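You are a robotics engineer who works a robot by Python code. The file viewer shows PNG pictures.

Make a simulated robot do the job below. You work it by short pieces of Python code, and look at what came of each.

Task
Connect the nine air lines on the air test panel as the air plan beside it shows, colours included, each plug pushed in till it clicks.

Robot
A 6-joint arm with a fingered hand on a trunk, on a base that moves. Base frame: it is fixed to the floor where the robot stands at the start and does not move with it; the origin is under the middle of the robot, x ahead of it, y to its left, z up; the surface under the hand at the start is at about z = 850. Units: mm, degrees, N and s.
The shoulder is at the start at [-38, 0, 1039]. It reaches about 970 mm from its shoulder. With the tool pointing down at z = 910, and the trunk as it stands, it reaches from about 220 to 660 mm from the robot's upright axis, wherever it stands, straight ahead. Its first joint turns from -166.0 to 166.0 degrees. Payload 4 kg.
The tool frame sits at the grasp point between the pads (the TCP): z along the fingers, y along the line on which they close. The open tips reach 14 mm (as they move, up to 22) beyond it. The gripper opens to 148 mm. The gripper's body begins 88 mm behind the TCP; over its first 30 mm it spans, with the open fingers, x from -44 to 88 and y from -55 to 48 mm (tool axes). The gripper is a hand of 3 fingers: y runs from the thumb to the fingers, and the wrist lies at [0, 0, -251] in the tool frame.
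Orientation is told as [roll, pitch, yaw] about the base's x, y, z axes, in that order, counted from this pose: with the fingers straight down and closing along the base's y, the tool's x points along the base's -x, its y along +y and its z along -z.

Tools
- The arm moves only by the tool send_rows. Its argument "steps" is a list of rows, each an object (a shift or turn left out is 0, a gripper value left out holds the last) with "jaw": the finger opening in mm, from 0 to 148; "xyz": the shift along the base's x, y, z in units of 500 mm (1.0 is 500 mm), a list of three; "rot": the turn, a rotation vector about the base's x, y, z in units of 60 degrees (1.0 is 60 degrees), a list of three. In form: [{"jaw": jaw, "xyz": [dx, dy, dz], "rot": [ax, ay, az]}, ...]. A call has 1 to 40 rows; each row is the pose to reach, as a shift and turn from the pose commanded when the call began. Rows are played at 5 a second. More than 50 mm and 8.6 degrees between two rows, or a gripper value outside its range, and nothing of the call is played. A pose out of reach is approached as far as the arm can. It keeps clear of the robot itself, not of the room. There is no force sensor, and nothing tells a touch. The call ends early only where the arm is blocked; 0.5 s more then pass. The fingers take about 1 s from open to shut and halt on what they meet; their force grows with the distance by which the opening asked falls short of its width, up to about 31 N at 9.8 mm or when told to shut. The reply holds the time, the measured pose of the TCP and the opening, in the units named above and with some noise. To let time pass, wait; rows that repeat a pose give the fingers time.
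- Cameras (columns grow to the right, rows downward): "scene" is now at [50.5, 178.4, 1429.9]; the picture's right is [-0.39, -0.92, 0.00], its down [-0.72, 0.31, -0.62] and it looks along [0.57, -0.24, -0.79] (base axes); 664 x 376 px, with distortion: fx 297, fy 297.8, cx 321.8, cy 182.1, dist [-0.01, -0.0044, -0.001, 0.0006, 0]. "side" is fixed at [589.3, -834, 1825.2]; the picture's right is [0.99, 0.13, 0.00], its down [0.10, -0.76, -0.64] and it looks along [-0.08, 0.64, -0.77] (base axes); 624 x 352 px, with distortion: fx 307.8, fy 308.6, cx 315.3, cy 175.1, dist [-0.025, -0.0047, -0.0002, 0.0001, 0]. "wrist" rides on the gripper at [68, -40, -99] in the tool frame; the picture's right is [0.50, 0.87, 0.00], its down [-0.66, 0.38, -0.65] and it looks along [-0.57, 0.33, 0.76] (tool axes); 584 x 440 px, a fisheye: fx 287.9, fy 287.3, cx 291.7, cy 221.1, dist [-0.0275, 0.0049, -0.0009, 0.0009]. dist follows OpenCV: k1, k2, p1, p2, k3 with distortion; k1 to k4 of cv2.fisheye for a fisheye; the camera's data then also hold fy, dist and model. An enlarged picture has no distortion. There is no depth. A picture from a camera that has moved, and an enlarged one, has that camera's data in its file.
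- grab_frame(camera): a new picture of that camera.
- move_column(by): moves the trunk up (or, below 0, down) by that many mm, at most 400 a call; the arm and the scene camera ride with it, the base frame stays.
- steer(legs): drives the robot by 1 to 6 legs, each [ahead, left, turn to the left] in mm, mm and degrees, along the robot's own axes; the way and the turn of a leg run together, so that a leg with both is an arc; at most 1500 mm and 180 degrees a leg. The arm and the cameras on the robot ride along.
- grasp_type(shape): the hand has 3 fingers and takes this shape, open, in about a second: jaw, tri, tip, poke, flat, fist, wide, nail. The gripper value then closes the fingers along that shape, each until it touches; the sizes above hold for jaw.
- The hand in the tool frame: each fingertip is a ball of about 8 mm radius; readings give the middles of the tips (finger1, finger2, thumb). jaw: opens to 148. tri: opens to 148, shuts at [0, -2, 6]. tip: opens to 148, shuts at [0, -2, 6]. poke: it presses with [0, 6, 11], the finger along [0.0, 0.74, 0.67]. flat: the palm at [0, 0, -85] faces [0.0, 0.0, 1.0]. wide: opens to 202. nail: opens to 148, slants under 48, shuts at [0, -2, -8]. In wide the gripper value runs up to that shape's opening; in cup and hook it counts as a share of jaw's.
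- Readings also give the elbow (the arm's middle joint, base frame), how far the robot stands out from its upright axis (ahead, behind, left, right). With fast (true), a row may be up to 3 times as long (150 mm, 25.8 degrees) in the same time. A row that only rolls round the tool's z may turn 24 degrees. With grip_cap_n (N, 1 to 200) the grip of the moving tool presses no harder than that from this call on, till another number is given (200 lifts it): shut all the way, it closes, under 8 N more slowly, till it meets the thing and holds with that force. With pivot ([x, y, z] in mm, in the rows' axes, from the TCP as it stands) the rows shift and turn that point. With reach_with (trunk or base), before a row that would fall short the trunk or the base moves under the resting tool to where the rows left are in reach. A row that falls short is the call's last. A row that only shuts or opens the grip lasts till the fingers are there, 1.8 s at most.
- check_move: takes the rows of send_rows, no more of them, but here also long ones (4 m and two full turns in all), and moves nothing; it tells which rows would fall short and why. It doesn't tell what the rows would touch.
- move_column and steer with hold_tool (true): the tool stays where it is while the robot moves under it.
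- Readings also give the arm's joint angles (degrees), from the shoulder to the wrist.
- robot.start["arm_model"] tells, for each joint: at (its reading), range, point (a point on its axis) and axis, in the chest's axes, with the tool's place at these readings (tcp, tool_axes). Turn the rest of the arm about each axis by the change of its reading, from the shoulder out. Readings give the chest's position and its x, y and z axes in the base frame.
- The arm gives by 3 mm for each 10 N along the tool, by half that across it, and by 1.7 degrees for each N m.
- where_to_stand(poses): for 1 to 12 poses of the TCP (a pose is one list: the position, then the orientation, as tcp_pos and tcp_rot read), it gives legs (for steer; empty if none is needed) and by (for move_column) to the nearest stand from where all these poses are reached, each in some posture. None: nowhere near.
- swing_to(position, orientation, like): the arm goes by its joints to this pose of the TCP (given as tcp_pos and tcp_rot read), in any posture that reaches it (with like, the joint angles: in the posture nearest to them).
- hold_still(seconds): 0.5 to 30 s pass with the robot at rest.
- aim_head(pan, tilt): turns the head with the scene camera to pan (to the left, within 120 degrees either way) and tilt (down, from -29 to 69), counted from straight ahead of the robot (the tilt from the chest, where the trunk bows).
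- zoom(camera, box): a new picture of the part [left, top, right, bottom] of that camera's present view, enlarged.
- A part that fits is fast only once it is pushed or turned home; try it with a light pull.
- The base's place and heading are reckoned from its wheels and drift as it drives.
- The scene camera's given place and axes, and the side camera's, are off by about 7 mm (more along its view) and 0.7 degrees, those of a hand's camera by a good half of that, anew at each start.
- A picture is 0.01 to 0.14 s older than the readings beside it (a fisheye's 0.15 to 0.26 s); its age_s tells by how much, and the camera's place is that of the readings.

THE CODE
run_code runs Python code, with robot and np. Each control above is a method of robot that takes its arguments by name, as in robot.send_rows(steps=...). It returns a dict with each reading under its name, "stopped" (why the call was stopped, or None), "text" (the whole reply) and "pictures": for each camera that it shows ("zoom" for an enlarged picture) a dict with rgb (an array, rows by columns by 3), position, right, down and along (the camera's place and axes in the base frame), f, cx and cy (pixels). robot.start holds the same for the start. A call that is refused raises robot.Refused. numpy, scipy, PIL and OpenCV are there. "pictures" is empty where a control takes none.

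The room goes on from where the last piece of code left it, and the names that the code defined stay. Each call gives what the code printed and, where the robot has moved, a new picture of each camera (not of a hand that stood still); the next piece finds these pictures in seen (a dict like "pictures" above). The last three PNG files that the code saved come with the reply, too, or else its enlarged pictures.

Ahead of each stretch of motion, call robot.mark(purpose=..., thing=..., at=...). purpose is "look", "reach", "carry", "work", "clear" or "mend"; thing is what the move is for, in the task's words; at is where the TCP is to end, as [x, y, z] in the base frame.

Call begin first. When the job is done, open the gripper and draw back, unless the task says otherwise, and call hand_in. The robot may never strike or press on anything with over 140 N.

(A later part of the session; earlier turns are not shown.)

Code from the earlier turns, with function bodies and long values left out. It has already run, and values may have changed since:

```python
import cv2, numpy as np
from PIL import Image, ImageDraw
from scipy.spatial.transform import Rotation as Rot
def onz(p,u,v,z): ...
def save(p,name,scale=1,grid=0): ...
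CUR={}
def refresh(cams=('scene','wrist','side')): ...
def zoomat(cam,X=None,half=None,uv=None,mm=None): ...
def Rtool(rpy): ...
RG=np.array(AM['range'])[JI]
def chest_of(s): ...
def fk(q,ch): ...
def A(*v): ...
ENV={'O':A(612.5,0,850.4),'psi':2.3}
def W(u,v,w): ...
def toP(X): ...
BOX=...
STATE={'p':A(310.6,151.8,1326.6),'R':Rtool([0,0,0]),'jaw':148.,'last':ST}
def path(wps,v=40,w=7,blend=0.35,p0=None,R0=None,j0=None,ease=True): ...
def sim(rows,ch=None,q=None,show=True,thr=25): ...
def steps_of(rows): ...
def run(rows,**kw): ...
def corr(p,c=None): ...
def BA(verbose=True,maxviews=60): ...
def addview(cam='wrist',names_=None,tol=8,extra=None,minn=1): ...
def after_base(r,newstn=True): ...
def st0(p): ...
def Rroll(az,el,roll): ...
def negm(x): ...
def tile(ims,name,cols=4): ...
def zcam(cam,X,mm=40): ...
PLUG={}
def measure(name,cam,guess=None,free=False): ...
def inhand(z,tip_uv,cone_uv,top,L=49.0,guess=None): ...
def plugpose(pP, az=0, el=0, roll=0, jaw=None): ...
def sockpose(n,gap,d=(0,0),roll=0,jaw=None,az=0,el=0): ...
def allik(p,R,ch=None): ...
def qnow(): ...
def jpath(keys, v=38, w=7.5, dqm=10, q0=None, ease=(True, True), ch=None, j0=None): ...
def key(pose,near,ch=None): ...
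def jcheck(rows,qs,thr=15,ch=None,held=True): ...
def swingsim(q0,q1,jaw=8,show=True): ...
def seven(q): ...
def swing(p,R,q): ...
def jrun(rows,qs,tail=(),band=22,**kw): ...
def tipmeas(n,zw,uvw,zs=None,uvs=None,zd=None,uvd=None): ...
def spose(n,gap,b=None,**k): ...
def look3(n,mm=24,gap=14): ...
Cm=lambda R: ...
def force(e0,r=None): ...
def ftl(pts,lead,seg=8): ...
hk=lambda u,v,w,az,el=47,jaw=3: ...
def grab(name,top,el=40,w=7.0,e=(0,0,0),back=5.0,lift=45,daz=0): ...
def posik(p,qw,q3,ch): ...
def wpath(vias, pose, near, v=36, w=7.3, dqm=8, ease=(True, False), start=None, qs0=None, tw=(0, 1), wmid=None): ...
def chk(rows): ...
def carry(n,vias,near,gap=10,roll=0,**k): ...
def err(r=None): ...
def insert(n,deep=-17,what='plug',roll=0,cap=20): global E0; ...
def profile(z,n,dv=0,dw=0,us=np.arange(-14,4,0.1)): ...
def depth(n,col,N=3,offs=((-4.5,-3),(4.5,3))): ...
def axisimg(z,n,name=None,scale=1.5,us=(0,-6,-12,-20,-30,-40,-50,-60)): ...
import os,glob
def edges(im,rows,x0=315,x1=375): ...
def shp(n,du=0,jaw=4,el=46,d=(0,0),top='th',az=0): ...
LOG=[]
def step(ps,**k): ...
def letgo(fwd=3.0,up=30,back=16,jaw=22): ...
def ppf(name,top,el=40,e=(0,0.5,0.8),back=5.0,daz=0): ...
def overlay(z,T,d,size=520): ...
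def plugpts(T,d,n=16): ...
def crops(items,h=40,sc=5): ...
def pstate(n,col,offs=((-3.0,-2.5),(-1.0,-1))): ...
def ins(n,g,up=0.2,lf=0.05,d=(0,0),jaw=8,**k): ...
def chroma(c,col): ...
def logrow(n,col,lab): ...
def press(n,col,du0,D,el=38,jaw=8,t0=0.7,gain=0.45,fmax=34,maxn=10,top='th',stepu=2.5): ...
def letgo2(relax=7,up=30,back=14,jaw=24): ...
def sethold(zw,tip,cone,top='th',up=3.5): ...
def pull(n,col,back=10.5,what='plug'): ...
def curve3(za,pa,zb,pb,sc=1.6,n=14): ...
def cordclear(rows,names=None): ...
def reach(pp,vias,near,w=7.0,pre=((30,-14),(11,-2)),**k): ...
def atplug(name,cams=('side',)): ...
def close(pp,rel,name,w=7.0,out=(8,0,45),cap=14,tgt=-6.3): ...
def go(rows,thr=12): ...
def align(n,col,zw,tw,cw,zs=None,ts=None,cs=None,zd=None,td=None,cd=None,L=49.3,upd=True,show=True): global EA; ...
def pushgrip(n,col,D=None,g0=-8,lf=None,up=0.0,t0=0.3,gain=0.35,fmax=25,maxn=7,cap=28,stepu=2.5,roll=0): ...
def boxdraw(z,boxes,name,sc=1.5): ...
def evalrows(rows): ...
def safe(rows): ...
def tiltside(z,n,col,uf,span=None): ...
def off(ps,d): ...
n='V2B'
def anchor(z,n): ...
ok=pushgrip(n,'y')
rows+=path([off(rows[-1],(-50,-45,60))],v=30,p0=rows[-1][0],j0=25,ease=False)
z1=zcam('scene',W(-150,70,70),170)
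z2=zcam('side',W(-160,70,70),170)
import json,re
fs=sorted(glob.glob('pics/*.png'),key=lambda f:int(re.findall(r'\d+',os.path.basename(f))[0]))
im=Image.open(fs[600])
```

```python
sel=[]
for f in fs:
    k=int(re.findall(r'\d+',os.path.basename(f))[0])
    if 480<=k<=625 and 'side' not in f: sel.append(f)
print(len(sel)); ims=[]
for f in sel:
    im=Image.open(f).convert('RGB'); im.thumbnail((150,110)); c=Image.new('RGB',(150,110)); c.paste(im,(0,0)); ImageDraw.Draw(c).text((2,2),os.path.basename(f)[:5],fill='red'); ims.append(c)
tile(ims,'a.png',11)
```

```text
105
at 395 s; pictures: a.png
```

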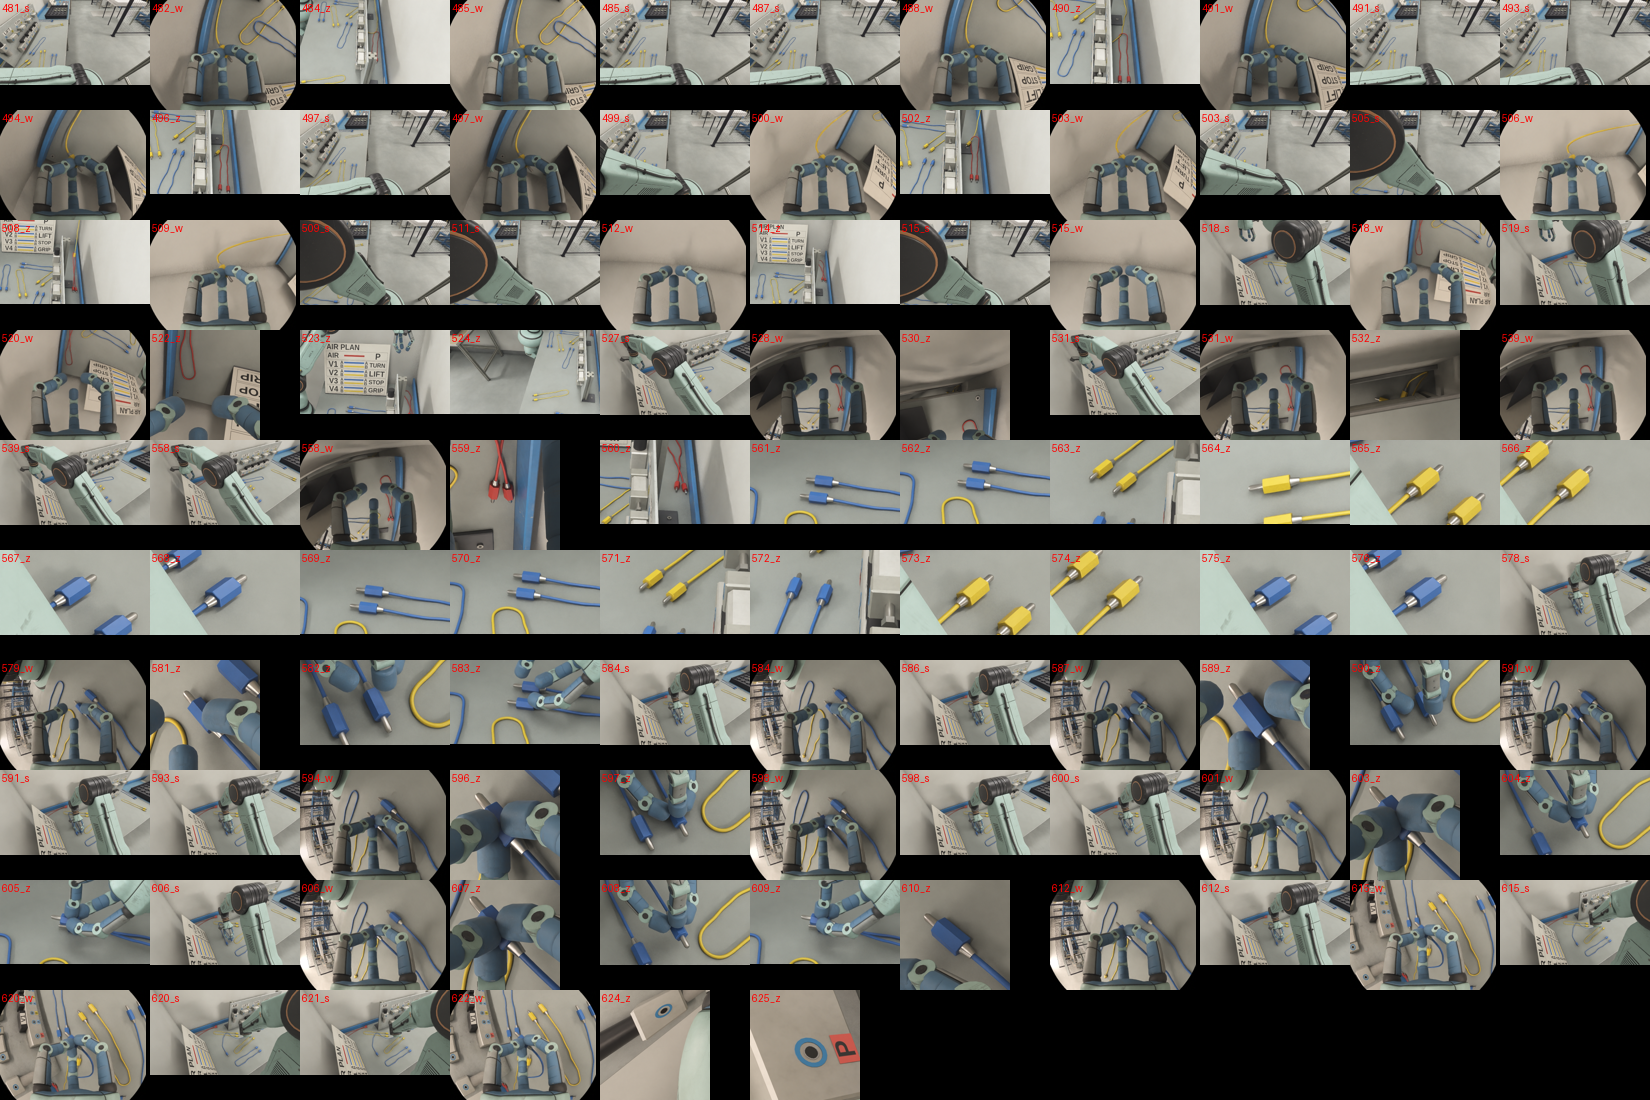

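View /workdir/runs/start0/pics/532_zoom.png

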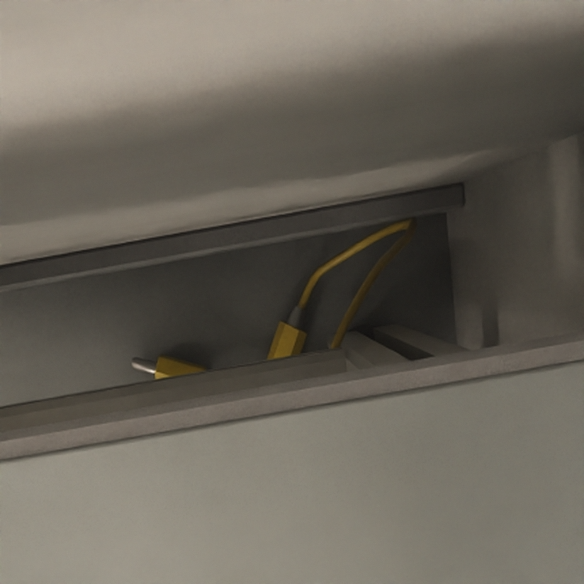

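View /workdir/runs/start0/pics/000_scene.png

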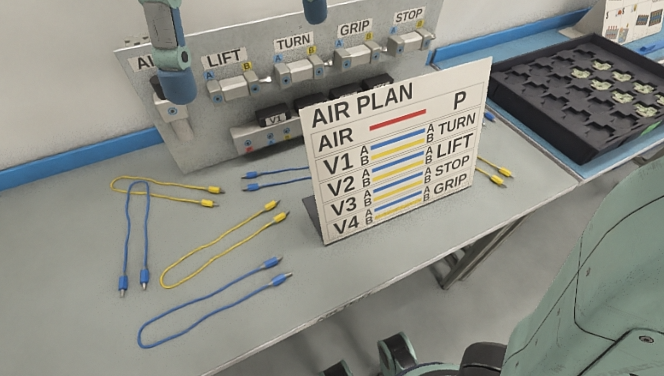

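```python
def rpy(R):
    R0=np.diag([-1.,1,-1]); return Rot.from_matrix(R@R0.T).as_euler('xyz',degrees=True)
print(np.abs(Rtool(rpy(STATE['R']))-STATE['R']).max())
for el in(90,65,45):
    for z_ in(140,100,70,40,10):
        R=Rroll(0,el,60); o=robot.where_to_stand(poses=[[-300,400,z_]+rpy(R).tolist()]); print(el,z_,o['text'][:150].replace('\n',' | '))
print(robot.start['arm_model'])
```

```text
2.220446049250313e-16
90 140 legs: [[-300.0, -225.0, 0.0], [0.0, 0.0, 15.0]] | by: -100.0
90 100 legs: [[-150.0, -150.0, 0.0], [0.0, 0.0, 90.0]] | by: -100.0
90 70 legs: None | by: None
90 40 legs: None | by: None
90 10 legs: None | by: None
65 140 legs: [[-600.0, -225.0, 0.0], [0.0, 0.0, -15.0]] | by: -100.0
65 100 legs: [[-600.0, -300.0, 0.0], [0.0, 0.0, 30.0]] | by: -100.0
65 70 legs: None | by: None
65 40 legs: None | by: None
65 10 legs: None | by: None
45 140 legs: [[-600.0, -300.0, 0.0], [0.0, 0.0, 90.0]] | by: -100.0
45 100 legs: None | by: None
45 70 legs: None | by: None
45 40 legs: None | by: None
45 10 legs: None | by: None
{'at': [-32.03, -3.47, 0.0, 61.22, -6.06, 113.13, -60.78], 'range': [[-164.0, 164.0], [-84.0, 118.0], [0.0, 0.0], [2.0, 147.0], [-164.0, 164.0], [-115.0, 115.0], [-172.0, 172.0]], 'point': [[30.0, 0.0, -167.5], [30.0, 0.0, 0.0], [24.2, -3.6, 112.1], [43.0, 8.1, 376.0], [105.1, 47.0, 467.2], [273.6, 152.4, 592.5], [286.4, 152.4, 523.7]], 'axis': [[0.0, 0.0, -1.0], [-0.5304, 0.8478, 0.0], [0.0, 0.0, 0.0], [-0.5304, 0.8478, 0.0], [0.717, 0.4486, 0.5335], [-0.4796, 0.8729, -0.0894], [0.1834, 0.0001, -0.983]], 'slides': [False, False, False, False, False, False, False], 'tcp': [319.6, 152.4, 346.1], 'tool_axes': [[-0.983, 0.0003, -0.1834], [0.0003, 1.0, 0.0002], [0.1834, 0.0001, -0.983]]}
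at 395 s; pictures: scene, wrist, side
```

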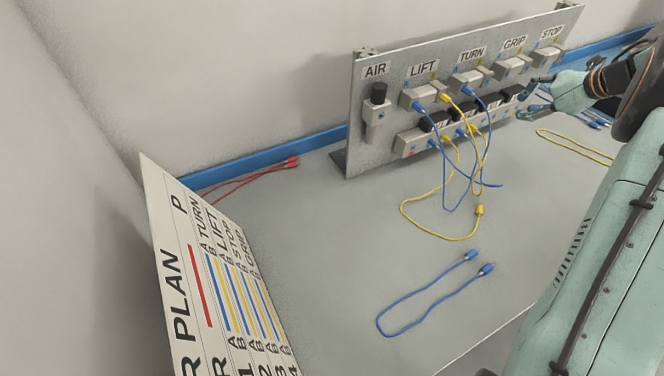

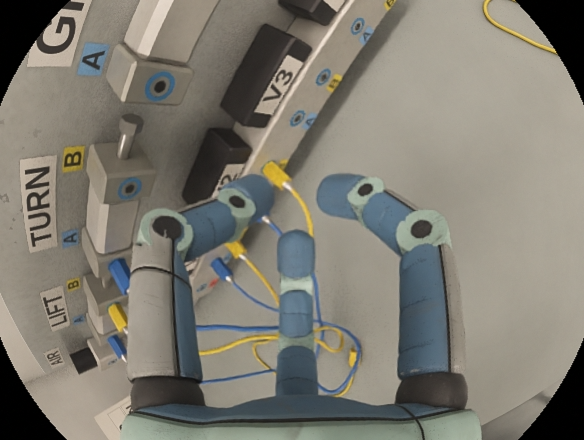

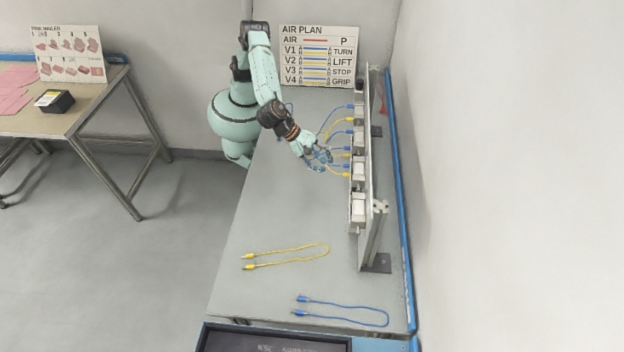

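```python
cs=st0(corr(CUR['side'],'side'))
z=st0(corr(robot.zoom(camera='side',box=[0,0,320,260])['pictures']['zoom']|{'cam':'side'})) if False else st0(corr(zoomat('side',uv=(160,150),half=130)))
save(z,'a.png',1.6)
for px,h in(((136,218),0),((170,160),0),((66,139),760),((130,62),760),((66,139),850),((130,62),850)): print(px,h,toP(onz(cs,*px,h)).round(),onz(cs,*px,h).round())
print(STATE['last']['stands out'],STATE['last']['robot x, y, heading'])
```

```text
(136, 218) 0 [-1427.   191.  -852.] [-822.  127.    0.]
(170, 160) 0 [-1404.   748.  -852.] [-825.  684.    0.]
(66, 139) 760 [-1449.   186.   -92.] [-844.  121.  760.]
(130, 62) 760 [-1474.   933.   -92.] [-904.  866.  760.]
(66, 139) 850 [-1332.   100.    -2.] [-723.   41.  850.]
(130, 62) 850 [-1354.   784.    -2.] [-777.  722.  850.]
[434.0, 311.0, 358.0, 630.0] [119.0, 428.8, -0.0]
at 395 s; pictures: a.png
```

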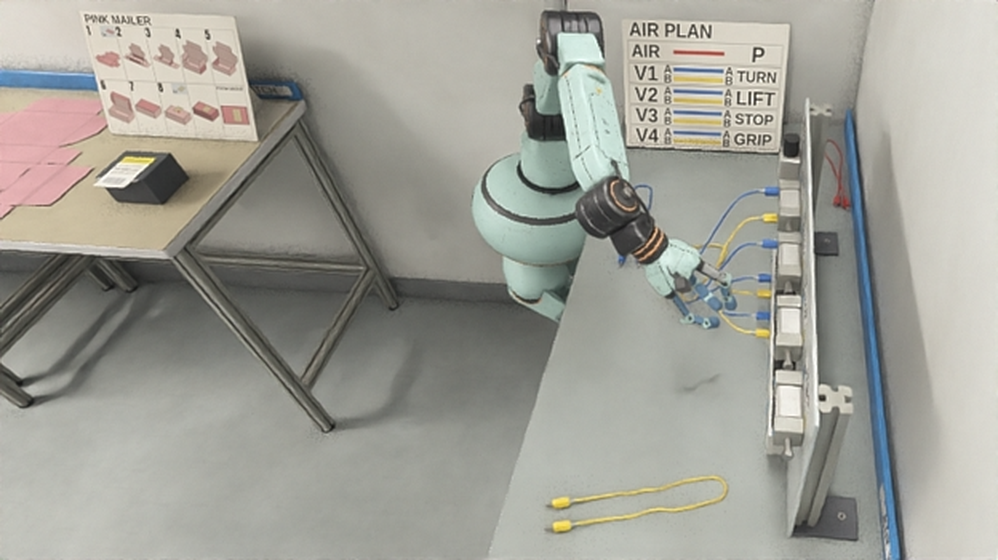

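```python
robot.mark(purpose='look',thing='yellow air line that fell under the table',at=[60,-210,900])
rows=path([off((STATE['p'],STATE['R'],25),(-40,10,70))],v=35); r=run(rows)
r=robot.steer(legs=[[-430,-100,0]]); after_base(r)
r=robot.move_column(by=-190); after_base(r,False); print(r['joint angles'],r['elbow'])
r=robot.aim_head(pan=22,tilt=42); after_base(r,False); print(r['head pan, tilt'])
```

```text
t 396.2 stopped None tcp [482.1, -110.1, 1101.1] [-42.6, 3.4, 89.3] err [ 0.1 -0.9  1. ] [ 0.2  0.1 -0.1] open 24.6
{'t': 398.7, 'stopped': None, 'tcp_pos': [64.5, -210.4, 1101.7], 'tcp_rot': [-42.7, 3.6, 89.6], 'robot x, y, heading': [-303.4, 322.6, 0.6], 'chest position': [-370.6, 323.4, 1044.2], 'chest axes': [[0.9834, 0.0082, -0.181], [-0.0082, 1.0, 0.0003], [0.181, 0.0012, 0.9835]], 'trunk travel left (down, up)': [-190.0, 127.0], 'stands out': [391.0, 312.0, 357.0, 625.0]}
{'t': 401.5, 'stopped': None, 'tcp_pos': [66.0, -210.6, 912.1], 'tcp_rot': [-42.6, 3.6, 89.6], 'robot x, y, heading': [-303.4, 322.6, 0.6], 'chest position': [-343.0, 324.0, 857.3], 'chest axes': [[0.9703, 0.008, -0.2419], [-0.0082, 1.0, 0.0], [0.2419, 0.002, 0.9703]], 'trunk travel left (down, up)': [0.0, 317.0], 'stands out': [393.0, 307.0, 357.0, 625.0]}
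[75.0, 25.7, 0.0, 75.9, -121.3, -68.0, -93.6] [-186.7, 138.0, 1148.5]
{'t': 403.1, 'stopped': None, 'tcp_pos': [66.1, -210.5, 911.7], 'tcp_rot': [-42.6, 3.6, 89.6], 'robot x, y, heading': [-303.4, 322.6, 0.6], 'chest position': [-342.9, 324.0, 857.3], 'chest axes': [[0.9703, 0.008, -0.2419], [-0.0082, 1.0, 0.0], [0.2419, 0.002, 0.9703]], 'trunk travel left (down, up)': [0.0, 317.0], 'stands out': [393.0, 307.0, 366.0, 625.0]}
[22.1, 41.9]
at 403 s; pictures: scene, wrist, side
```

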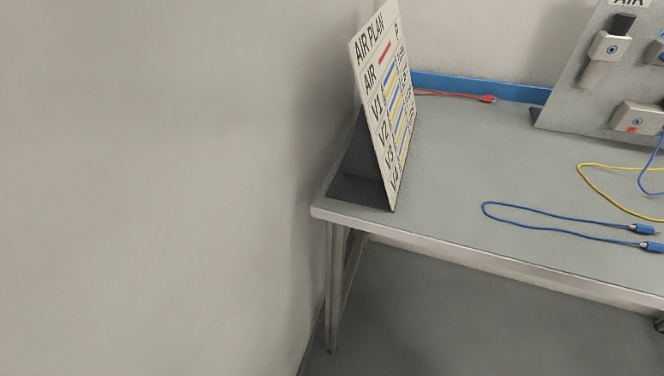

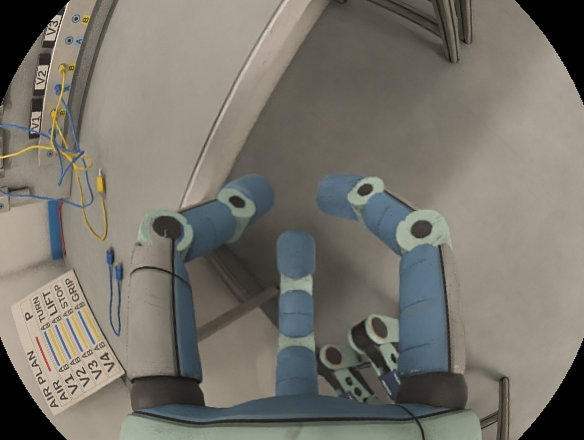

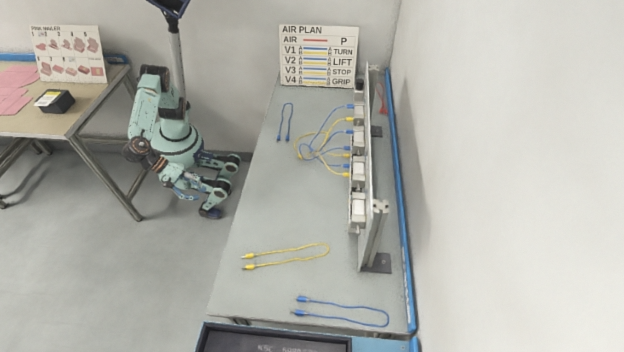

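```python
refresh(); print(CUR['scene']['position'],CUR['scene']['along'])
o=addview('scene'); BA(); print(ENV)
def bright(z,name,sc=1.6,g=0.55):
    a=(255*(z['rgb']/255.)**g).astype(np.uint8); save(a,name,sc)
z1=corr(zoomat('scene',uv=(365,255),half=32)); bright(z1,'a.png')
z2=corr(zoomat('scene',uv=(370,290),half=80)); bright(z2,'b.png')
```

```text
[-196.2  569.7 1254.4] [ 0.7  0.3 -0.7]
scene rings ['AIR', 'P']
cost 45.3 n 185 worst [('TL', 2, 2.8), ('Y4a', 2, 1.8), ('Y1b', 10, 1.5)] wrist [-1.83 -5.08 -8.95 -0.03  0.1   0.04] sta [616.55   3.39   2.86] oz 851.8 rows 73.0 213.3 last e [-0.  0. -0. -0.  0. -0.]
{'O': array([616.5,   3.4, 851.8]), 'psi': np.float64(2.8603504658137937)}
at 403 s; pictures: a.png, b.png
```

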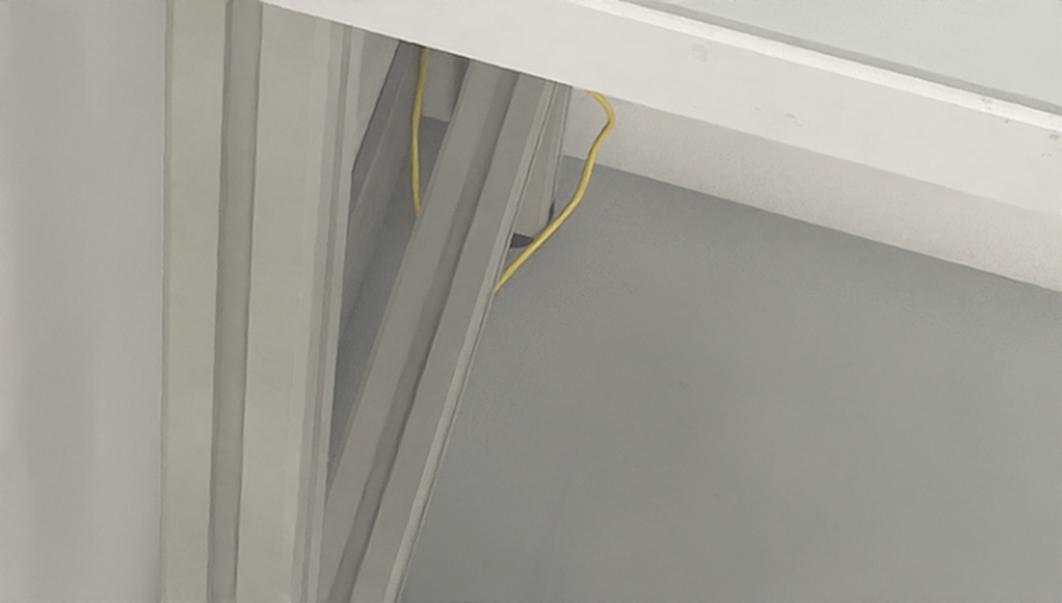

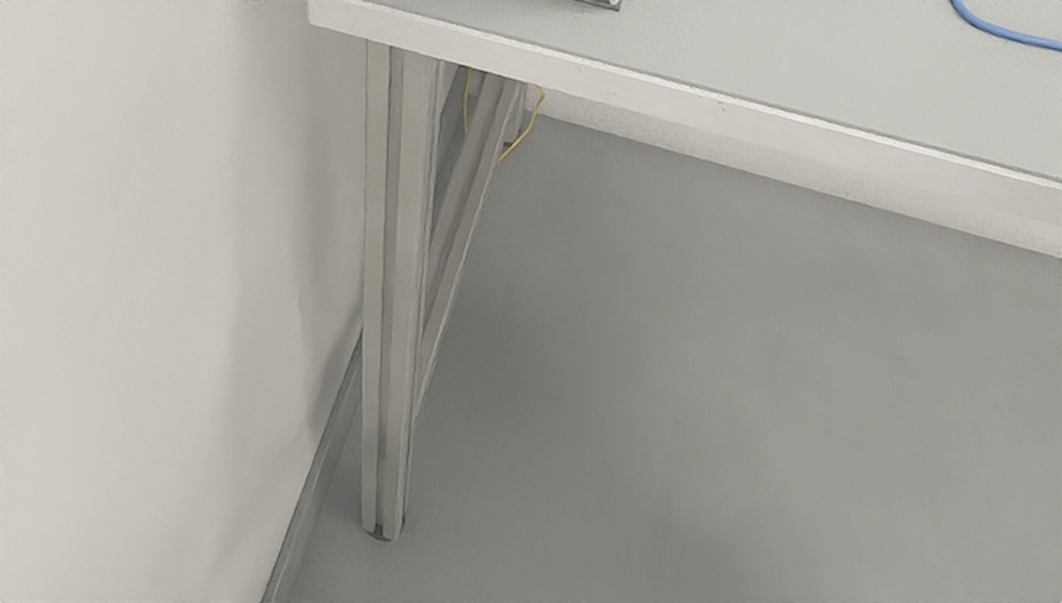

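```python
FL=-851.8
print('front leg foot',toP(onz(z2,383/1.6,538/1.6,0)).round(),'rear foot',toP(onz(z1,520/1.6,247/1.6,0)).round(),'wall/floor back',toP(onz(z1,800/1.6,220/1.6,0)).round(),'baseboard foot',toP(onz(z2,300/1.6,545/1.6,0)).round(),'corner',toP(onz(z1,420/1.6,117/1.6,0)).round())
print('table corner',toP(onz(z2,310/1.6,0,851.8)).round())
BOX.update(floor=([-2000,-2000,FL-50],[300,900,FL]),legFL=([-380,683,FL],[-338,727,-30]),legRL=([128,683,FL],[172,727,-30]),stretch=([-340,683,FL+140],[130,727,FL+200]))
ch=chest_of(STATE['last']); print('shoulder',toP(ch[0]+ch[1]@A(30,0,0)).round(),qnow())
def Hb(u,v,z_,az,el,roll=60,jaw=None): R=Rroll(az,el,roll); return (W(u,v,FL+z_),R,jaw)
for ps in [Hb(-470,130,330,42,28),Hb(-430,250,300,38,25),Hb(-420,420,280,25,25),Hb(-560,100,420,40,30)]:
    print([q.round().tolist() for q in allik(ps[0],ps[1])])
```

```text
front leg foot [-379.  714. -852.] rear foot [ 139.  710. -852.] wall/floor back [ 208.  570. -852.] baseboard foot [-415.  793. -852.] corner [ 206.  785. -852.]
table corner [-432.  751.   -0.]
shoulder [-913.  367.   -2.] [  75.    25.7   75.9 -121.3  -68.   -93.6]
[[44.0, 86.0, 73.0, -91.0, -72.0, -168.0], [44.0, 86.0, 73.0, 89.0, 72.0, 12.0]]
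[[31.0, 88.0, 81.0, 109.0, 72.0, 1.0]]
[[5.0, 89.0, 94.0, -29.0, -80.0, 172.0], [5.0, 89.0, 94.0, 151.0, 80.0, -8.0]]
[[56.0, 72.0, 95.0, 82.0, 72.0, 4.0]]
at 403 s; pictures: none, as the robot has not moved
```

```python
import inspect,time
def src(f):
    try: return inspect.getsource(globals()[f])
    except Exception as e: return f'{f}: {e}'
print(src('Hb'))
print(BOX)
print(STATE)
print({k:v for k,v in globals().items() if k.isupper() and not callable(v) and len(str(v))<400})
```

```text
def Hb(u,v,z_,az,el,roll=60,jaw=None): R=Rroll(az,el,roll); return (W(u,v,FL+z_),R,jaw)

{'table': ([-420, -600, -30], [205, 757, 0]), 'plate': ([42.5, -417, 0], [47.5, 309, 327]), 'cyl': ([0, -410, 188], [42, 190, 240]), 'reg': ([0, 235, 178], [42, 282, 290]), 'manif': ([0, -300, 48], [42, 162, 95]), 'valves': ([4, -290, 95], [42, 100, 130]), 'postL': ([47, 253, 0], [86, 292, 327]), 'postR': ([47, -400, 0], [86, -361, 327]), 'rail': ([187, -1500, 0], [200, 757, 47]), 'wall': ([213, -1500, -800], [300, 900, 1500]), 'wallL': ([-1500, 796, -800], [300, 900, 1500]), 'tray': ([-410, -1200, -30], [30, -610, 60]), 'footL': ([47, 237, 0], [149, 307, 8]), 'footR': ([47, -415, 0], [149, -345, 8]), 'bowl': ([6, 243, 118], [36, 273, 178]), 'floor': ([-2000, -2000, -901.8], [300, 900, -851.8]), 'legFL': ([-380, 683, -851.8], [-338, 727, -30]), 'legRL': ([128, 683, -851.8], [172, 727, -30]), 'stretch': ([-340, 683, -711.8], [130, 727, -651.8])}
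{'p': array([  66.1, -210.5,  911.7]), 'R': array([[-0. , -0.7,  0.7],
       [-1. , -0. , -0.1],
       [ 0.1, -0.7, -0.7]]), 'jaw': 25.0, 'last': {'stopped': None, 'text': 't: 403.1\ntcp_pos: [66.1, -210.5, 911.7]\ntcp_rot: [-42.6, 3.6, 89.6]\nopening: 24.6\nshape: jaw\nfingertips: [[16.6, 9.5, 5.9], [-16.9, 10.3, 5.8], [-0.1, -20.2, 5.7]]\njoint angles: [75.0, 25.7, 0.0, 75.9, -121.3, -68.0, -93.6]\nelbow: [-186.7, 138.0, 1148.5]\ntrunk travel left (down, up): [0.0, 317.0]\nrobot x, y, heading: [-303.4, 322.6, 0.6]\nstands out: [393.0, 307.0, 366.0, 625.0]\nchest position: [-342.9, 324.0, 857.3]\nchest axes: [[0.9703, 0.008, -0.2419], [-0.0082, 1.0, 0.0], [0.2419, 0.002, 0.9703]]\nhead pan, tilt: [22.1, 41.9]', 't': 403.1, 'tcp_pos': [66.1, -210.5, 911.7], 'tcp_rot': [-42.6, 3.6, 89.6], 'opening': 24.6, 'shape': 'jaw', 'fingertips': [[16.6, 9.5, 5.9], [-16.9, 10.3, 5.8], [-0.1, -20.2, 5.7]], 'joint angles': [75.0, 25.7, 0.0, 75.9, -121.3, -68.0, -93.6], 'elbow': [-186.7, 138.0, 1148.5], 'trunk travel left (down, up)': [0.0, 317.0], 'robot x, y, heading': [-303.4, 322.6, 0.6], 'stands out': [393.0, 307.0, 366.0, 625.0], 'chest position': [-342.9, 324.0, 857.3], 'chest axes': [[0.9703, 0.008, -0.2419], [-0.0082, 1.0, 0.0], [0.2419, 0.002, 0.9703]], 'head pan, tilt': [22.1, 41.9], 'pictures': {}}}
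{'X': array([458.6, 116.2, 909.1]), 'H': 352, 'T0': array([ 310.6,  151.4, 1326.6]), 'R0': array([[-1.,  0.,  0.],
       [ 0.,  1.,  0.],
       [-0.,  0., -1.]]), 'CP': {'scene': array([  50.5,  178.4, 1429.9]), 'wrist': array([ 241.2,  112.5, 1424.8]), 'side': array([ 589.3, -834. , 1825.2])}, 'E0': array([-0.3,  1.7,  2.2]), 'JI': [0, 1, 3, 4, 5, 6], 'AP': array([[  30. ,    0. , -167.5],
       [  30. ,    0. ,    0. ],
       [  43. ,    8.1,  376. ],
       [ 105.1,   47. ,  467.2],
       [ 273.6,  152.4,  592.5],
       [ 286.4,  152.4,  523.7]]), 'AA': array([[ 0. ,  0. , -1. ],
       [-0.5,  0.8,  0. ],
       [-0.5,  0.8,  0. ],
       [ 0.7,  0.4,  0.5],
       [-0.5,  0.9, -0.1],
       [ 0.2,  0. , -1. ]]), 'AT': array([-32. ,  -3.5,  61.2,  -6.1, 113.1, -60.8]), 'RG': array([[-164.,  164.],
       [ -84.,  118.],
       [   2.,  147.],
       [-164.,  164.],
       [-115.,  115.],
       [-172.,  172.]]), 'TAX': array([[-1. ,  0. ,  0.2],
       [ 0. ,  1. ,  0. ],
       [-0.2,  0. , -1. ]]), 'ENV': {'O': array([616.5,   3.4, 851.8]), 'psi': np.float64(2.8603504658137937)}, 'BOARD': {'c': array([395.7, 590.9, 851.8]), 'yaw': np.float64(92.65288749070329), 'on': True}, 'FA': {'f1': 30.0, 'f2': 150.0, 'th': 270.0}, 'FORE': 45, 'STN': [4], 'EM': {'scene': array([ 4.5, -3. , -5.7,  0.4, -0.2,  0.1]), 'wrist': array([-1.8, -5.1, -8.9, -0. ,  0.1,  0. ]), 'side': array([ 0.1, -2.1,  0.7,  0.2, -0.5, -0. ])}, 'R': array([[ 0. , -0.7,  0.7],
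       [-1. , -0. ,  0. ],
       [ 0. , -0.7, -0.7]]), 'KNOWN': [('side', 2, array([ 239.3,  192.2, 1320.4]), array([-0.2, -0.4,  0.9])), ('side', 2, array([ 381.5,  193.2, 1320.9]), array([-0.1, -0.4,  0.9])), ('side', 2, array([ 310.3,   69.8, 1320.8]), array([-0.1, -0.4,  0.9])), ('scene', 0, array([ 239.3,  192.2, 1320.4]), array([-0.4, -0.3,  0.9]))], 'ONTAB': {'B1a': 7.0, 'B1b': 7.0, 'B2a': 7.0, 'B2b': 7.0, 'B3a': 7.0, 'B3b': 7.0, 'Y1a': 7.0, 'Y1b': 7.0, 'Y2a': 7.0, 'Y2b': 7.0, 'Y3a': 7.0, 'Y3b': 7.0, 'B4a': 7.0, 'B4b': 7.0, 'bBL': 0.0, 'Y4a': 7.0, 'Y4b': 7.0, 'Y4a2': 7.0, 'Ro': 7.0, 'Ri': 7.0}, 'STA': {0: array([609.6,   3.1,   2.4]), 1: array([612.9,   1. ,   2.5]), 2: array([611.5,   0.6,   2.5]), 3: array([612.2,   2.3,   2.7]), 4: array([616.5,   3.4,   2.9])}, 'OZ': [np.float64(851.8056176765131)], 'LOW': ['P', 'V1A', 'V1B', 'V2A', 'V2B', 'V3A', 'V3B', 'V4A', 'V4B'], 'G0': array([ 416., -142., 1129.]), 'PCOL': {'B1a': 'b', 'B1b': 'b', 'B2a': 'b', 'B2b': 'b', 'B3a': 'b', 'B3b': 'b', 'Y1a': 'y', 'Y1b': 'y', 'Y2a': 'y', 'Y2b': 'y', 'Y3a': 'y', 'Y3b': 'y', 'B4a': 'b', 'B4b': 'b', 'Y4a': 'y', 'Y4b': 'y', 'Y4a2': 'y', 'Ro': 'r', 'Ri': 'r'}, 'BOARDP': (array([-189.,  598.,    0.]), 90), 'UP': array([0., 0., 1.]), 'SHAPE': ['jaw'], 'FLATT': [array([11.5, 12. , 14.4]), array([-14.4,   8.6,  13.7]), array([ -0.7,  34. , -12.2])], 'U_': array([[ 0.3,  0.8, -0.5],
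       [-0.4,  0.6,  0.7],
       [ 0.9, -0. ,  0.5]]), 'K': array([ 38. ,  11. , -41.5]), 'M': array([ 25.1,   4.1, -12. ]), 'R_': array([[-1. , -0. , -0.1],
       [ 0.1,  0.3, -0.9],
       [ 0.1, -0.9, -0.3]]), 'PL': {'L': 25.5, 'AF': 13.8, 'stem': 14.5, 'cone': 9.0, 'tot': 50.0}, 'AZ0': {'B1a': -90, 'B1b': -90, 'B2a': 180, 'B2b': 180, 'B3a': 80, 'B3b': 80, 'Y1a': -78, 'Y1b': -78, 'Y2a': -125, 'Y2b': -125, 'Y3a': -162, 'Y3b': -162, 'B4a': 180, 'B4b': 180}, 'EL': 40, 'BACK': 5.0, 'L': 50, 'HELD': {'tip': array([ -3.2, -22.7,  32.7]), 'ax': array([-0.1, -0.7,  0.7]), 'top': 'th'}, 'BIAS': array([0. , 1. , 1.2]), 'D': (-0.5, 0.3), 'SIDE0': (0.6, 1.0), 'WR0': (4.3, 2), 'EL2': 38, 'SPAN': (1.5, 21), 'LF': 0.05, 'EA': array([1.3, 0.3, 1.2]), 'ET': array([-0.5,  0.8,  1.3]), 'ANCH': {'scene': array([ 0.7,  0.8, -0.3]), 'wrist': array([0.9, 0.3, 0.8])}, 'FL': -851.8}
at 403 s; pictures: none, as the robot has not moved
```

```python
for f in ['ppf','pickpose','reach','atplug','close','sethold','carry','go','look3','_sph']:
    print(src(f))
refresh()
save(CUR['scene'],'a.png',1.6); save(CUR['side'],'b.png',1.6)
```

```text
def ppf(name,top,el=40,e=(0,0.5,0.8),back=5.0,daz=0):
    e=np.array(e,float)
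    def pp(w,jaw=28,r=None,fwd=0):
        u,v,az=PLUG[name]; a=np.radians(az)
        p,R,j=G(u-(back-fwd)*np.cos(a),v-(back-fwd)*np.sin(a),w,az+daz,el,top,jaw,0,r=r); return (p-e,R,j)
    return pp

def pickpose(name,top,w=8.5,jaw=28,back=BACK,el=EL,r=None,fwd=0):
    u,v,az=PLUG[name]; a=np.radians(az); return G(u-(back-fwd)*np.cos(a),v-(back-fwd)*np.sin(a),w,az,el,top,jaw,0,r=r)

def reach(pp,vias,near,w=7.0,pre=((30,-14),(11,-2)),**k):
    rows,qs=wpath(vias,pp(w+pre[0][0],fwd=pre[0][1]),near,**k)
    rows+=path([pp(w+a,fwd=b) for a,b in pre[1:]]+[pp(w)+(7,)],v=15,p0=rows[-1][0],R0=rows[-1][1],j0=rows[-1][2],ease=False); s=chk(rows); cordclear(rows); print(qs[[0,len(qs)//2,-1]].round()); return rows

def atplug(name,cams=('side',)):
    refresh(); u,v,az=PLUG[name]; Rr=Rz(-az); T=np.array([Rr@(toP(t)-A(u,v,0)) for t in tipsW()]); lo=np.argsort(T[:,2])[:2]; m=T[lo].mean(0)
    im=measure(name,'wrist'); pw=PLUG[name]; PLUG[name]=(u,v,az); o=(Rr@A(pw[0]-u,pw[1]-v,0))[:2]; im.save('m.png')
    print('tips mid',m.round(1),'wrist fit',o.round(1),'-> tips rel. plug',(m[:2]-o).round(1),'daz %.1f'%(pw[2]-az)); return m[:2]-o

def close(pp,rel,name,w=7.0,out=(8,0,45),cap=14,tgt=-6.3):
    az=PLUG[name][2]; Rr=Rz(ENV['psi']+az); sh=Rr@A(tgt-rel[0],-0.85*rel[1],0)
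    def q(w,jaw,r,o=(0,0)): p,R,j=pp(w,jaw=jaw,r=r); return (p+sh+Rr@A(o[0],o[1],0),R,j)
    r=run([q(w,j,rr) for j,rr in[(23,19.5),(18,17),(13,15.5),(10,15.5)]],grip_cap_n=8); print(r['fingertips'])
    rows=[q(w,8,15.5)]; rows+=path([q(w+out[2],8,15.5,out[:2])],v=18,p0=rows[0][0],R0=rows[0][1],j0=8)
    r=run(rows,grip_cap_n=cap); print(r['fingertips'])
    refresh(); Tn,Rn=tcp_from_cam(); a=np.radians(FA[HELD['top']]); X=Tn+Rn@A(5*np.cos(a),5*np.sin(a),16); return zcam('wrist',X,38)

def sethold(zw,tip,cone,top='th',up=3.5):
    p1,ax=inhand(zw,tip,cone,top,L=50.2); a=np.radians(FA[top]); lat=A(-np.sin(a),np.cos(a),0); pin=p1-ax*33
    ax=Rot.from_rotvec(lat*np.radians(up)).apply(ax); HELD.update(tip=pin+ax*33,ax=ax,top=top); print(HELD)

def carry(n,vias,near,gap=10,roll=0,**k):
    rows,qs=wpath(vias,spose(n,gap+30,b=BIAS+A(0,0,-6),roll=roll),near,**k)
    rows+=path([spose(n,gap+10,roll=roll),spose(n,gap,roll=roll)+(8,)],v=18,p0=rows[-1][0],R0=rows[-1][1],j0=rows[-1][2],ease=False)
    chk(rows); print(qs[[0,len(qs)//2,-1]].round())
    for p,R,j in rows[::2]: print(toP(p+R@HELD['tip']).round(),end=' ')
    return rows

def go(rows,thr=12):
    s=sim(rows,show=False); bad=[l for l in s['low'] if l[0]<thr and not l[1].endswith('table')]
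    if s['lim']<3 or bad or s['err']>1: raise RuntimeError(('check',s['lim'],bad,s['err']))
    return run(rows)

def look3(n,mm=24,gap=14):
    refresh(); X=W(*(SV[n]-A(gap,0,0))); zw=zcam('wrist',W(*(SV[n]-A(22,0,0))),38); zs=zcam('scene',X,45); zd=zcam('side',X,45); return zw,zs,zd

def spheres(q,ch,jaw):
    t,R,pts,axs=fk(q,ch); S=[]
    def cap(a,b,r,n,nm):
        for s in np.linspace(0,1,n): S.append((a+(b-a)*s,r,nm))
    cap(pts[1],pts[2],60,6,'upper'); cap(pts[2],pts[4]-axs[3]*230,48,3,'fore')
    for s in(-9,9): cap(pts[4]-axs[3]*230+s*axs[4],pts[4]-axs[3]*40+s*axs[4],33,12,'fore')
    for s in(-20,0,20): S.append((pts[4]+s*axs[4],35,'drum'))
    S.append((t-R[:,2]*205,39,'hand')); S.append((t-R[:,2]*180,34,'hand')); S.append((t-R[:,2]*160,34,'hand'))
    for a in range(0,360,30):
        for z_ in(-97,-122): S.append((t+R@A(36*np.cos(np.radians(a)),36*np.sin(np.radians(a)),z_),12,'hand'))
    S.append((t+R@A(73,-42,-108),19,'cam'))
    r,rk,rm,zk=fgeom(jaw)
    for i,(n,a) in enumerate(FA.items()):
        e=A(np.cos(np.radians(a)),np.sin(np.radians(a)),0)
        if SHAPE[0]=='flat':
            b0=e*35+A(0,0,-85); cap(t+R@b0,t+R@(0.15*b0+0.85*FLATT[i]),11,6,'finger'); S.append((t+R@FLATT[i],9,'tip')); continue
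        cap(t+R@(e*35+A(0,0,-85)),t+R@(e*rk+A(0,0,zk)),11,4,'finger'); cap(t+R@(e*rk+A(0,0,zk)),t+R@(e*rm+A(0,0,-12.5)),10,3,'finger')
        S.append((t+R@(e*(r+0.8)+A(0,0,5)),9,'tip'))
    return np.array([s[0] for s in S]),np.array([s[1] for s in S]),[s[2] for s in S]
at 403 s; pictures: a.png, b.png
```

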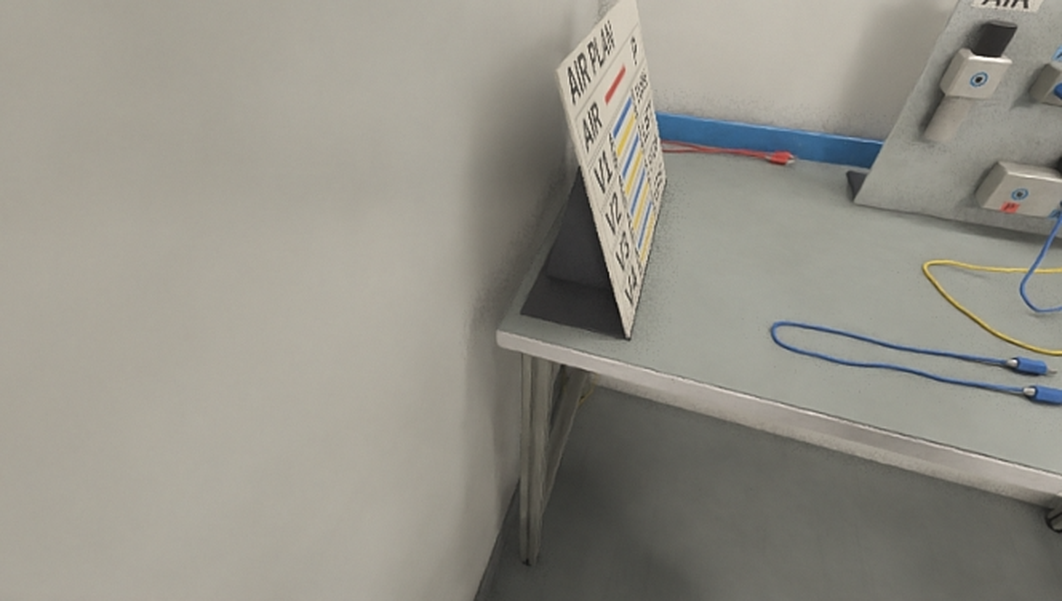

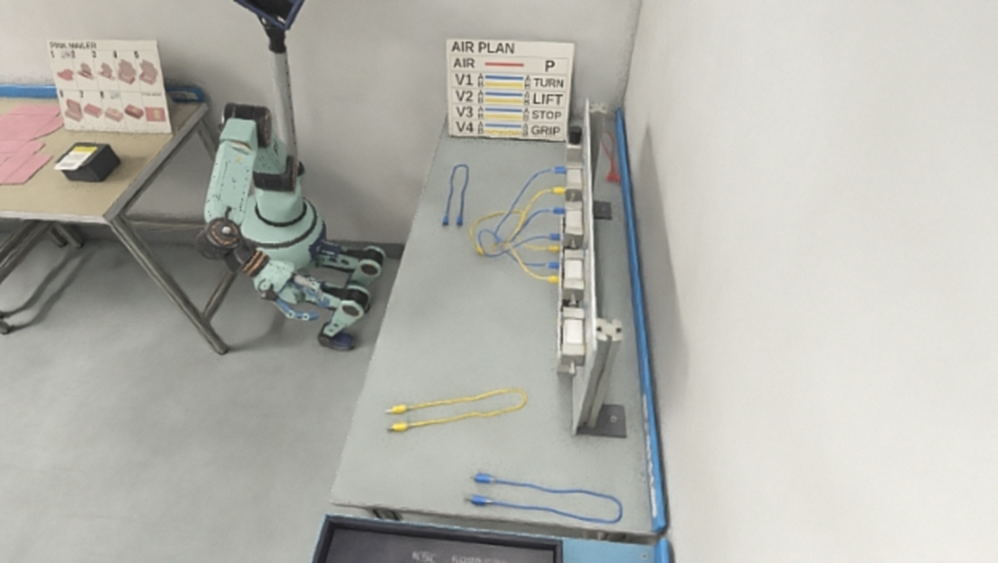

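```python
ch=chest_of(STATE['last'])
def camof(p,R):
    Rc=np.array([[0.50,0.87,0],[-0.66,0.38,-0.65],[-0.57,0.33,0.76]]).T
    return p+R@A(68,-40,-99),R@Rc
tg=W(100,720,FL+60)
for args in [(-470,130,330,42,28,60),(-470,130,330,42,28,30),(-450,200,330,35,25,60),(-480,100,480,40,25,60),(-480,100,480,30,15,60),(-440,230,300,30,25,40),(-440,230,300,30,25,60)]:
    ps=Hb(*args,jaw=60); sols=allik(ps[0],ps[1],ch); c,Rc=camof(ps[0],ps[1]); d=Rc.T@(tg-c); th=np.degrees(np.arccos(d[2]/np.linalg.norm(d))); px=A(292,221)+288*np.radians(th)*d[:2]/np.linalg.norm(d[:2])
    print(args,'cam',toP(c).round()+A(0,0,-FL),'px',px.round(),[s.round().tolist() for s in sols])
save(CUR['wrist'],'a.png',1.5)
```

```text
(-470, 130, 330, 42, 28, 60) cam [-476.    34.   411.8] px [242.  36.] [[44.0, 86.0, 73.0, -91.0, -72.0, -168.0], [44.0, 86.0, 73.0, 89.0, 72.0, 12.0]]
(-470, 130, 330, 42, 28, 30) cam [-485.    64.   436.8] px [252.  13.] [[44.0, 86.0, 73.0, -91.0, -72.0, 162.0], [44.0, 86.0, 73.0, 89.0, 72.0, -18.0]]
(-450, 200, 330, 35, 25, 60) cam [-471.   103.   407.8] px [253.  63.] [[37.0, 84.0, 86.0, 106.0, 73.0, 2.0]]
(-480, 100, 480, 40, 25, 60) cam [-492.     1.   557.8] px [284.  67.] [[50.0, 66.0, 92.0, -95.0, -77.0, -167.0], [50.0, 66.0, 92.0, 85.0, 77.0, 13.0]]
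(-480, 100, 480, 30, 15, 60) cam [-520.    -2.   543.8] px [305. 126.] [[51.0, 71.0, 95.0, 97.0, 85.0, 7.0]]
(-440, 230, 300, 30, 25, 40) cam [-470.   155.   396.8] px [232.  58.] [[32.0, 88.0, 86.0, -63.0, -74.0, 158.0], [32.0, 88.0, 86.0, 117.0, 74.0, -22.0]]
(-440, 230, 300, 30, 25, 60) cam [-469.   135.   377.8] px [241.  76.] [[32.0, 88.0, 86.0, 117.0, 74.0, -2.0]]
at 403 s; pictures: a.png
```

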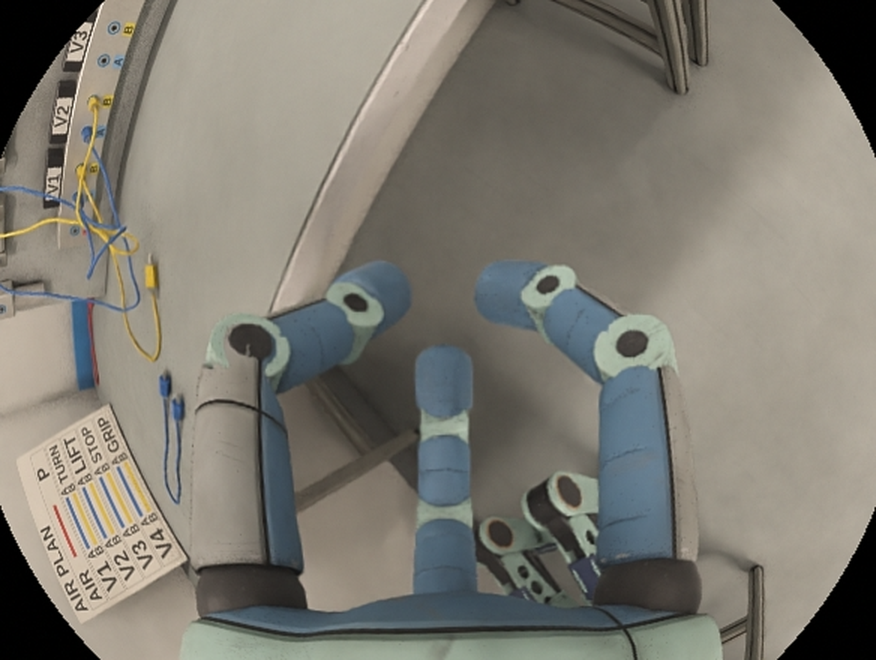

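```python
from scipy.optimize import minimize
q0=qnow()
def viewpx(q,tg=tg):
    p,R,_,_=fk(q,ch); c,Rc=camof(p,R); d=Rc.T@(tg-c); th=np.arccos(d[2]/np.linalg.norm(d)); return A(292,221)+288*th*d[:2]/np.linalg.norm(d[:2]),c,p
def cost(q,zc):
    px,c,p=viewpx(q); cp=toP(c)
    return (np.linalg.norm((q-q0)*A(1,1,1,.5,.5,.4))**2)/400+((px[0]-292)/60)**2+((px[1]-110)/15)**2+((c[2]-zc)/15)**2+((cp[0]+480)/40)**2+((cp[1]-150)/60)**2
out={}
for zc in(380,450):
    so=minimize(cost,q0,args=(zc,),bounds=[(a+6,b-6) for a,b in RG]); px,c,p=viewpx(so.x); out[zc]=so.x
    print(zc,so.x.round(),px.round(),toP(c).round(),c[2].round(),toP(p).round(),p[2].round())
    rows,qs=jpath([(so.x,50)]); s=sim(rows,thr=60); print(robot.check_move(steps=steps_of(rows[:40]))['text'][:200])
```

```text
380 [ 33.  69.  89. -88. -57. -57.] [273. 109.] [-488.  106. -469.] 383.0 [-412.  207. -472.] 380.0
20 rows; ik err 0.0 max dq 2 limit margin 44 min|q5| 57 q [ 32.7  69.4  88.7 -88.3 -57.3 -56.8] [(29, 'finger-table', 5), (41, 'tip-table', 4), (60, 'hand-table', 6)]
every row is in reach
fingertips at the last pose, as now bent (base frame): [[181.0, 197.0, 367.0], [203.0, 205.0, 391.0], [210.0, 178.0, 371.0]]
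450 [ 33.  59.  95. -94. -54. -49.] [273. 108.] [-484.   98. -400.] 452.0 [-409.  199. -411.] 441.0
19 rows; ik err 0.0 max dq 3 limit margin 43 min|q5| 54 q [ 33.2  59.2  94.9 -93.9 -54.3 -49.3] [(27, 'finger-table', 5), (37, 'tip-table', 4), (51, 'hand-table', 7)]
every row is in reach
fingertips at the last pose, as now bent (base frame): [[184.0, 189.0, 428.0], [208.0, 197.0, 451.0], [213.0, 169.0, 431.0]]
at 403 s; pictures: scene, wrist, side
```

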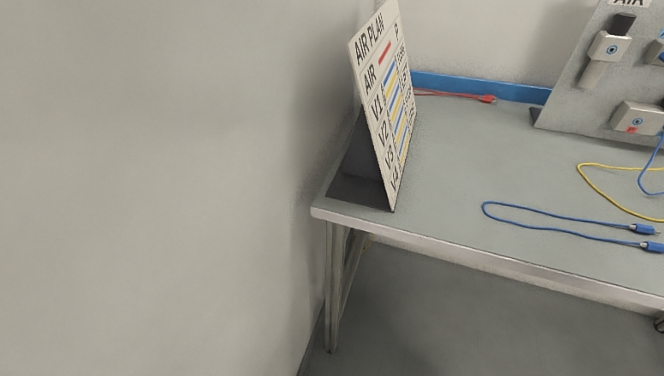

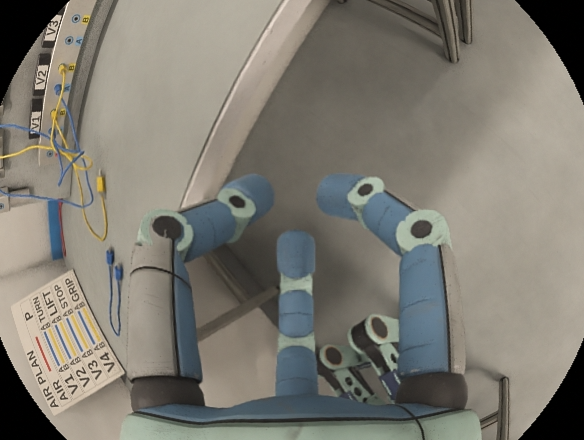

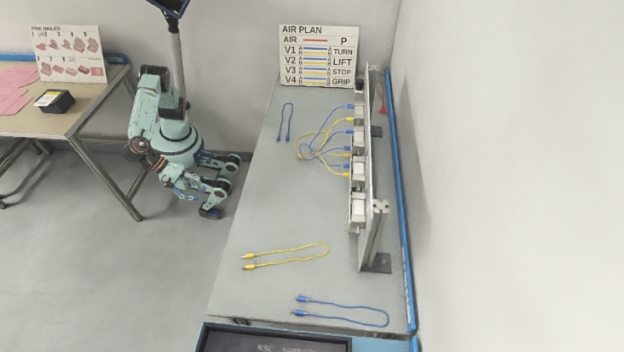

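```python
qv=A(62,46,88,-108,-62,-78)
rows,qs=jpath([(qv,35),(out[380],50)]); s=sim(rows,thr=70); safe(rows)
for q in qs[::2]:
    px,c,p=viewpx(q); print(q.round(),px.round(),toP(c).round(),c[2].round())
```

```text
20 rows; ik err 0.0 max dq 3 limit margin 43 min|q5| 57 q [ 32.7  69.4  88.7 -88.3 -57.3 -56.8] []
[  74.   27.   77. -121.  -68.  -93.] [220. 227.] [-600. -248.  142.] 994.0
[  72.   32.   81. -118.  -66.  -89.] [249. 217.] [-596. -249.   56.] 908.0
[  69.   36.   84. -115.  -65.  -86.] [274. 204.] [-589. -238.  -29.] 823.0
[  66.   41.   87. -111.  -63.  -82.] [294. 189.] [-580. -214. -110.] 742.0
[  61.   47.   88. -107.  -62.  -77.] [310. 174.] [-563. -183. -186.] 666.0
[  56.   52.   88. -104.  -61.  -73.] [320. 158.] [-541. -143. -255.] 597.0
[  51.   57.   88. -100.  -60.  -69.] [321. 142.] [-522.  -94. -317.] 535.0
[ 46.  61.  89. -96. -59. -65.] [314. 128.] [-506.  -38. -371.] 480.0
[ 40.  65.  89. -93. -58. -61.] [300. 117.] [-495.   23. -419.] 433.0
[ 34.  69.  89. -89. -57. -58.] [279. 110.] [-488.   89. -460.] 392.0
at 403 s; pictures: scene, wrist, side
```

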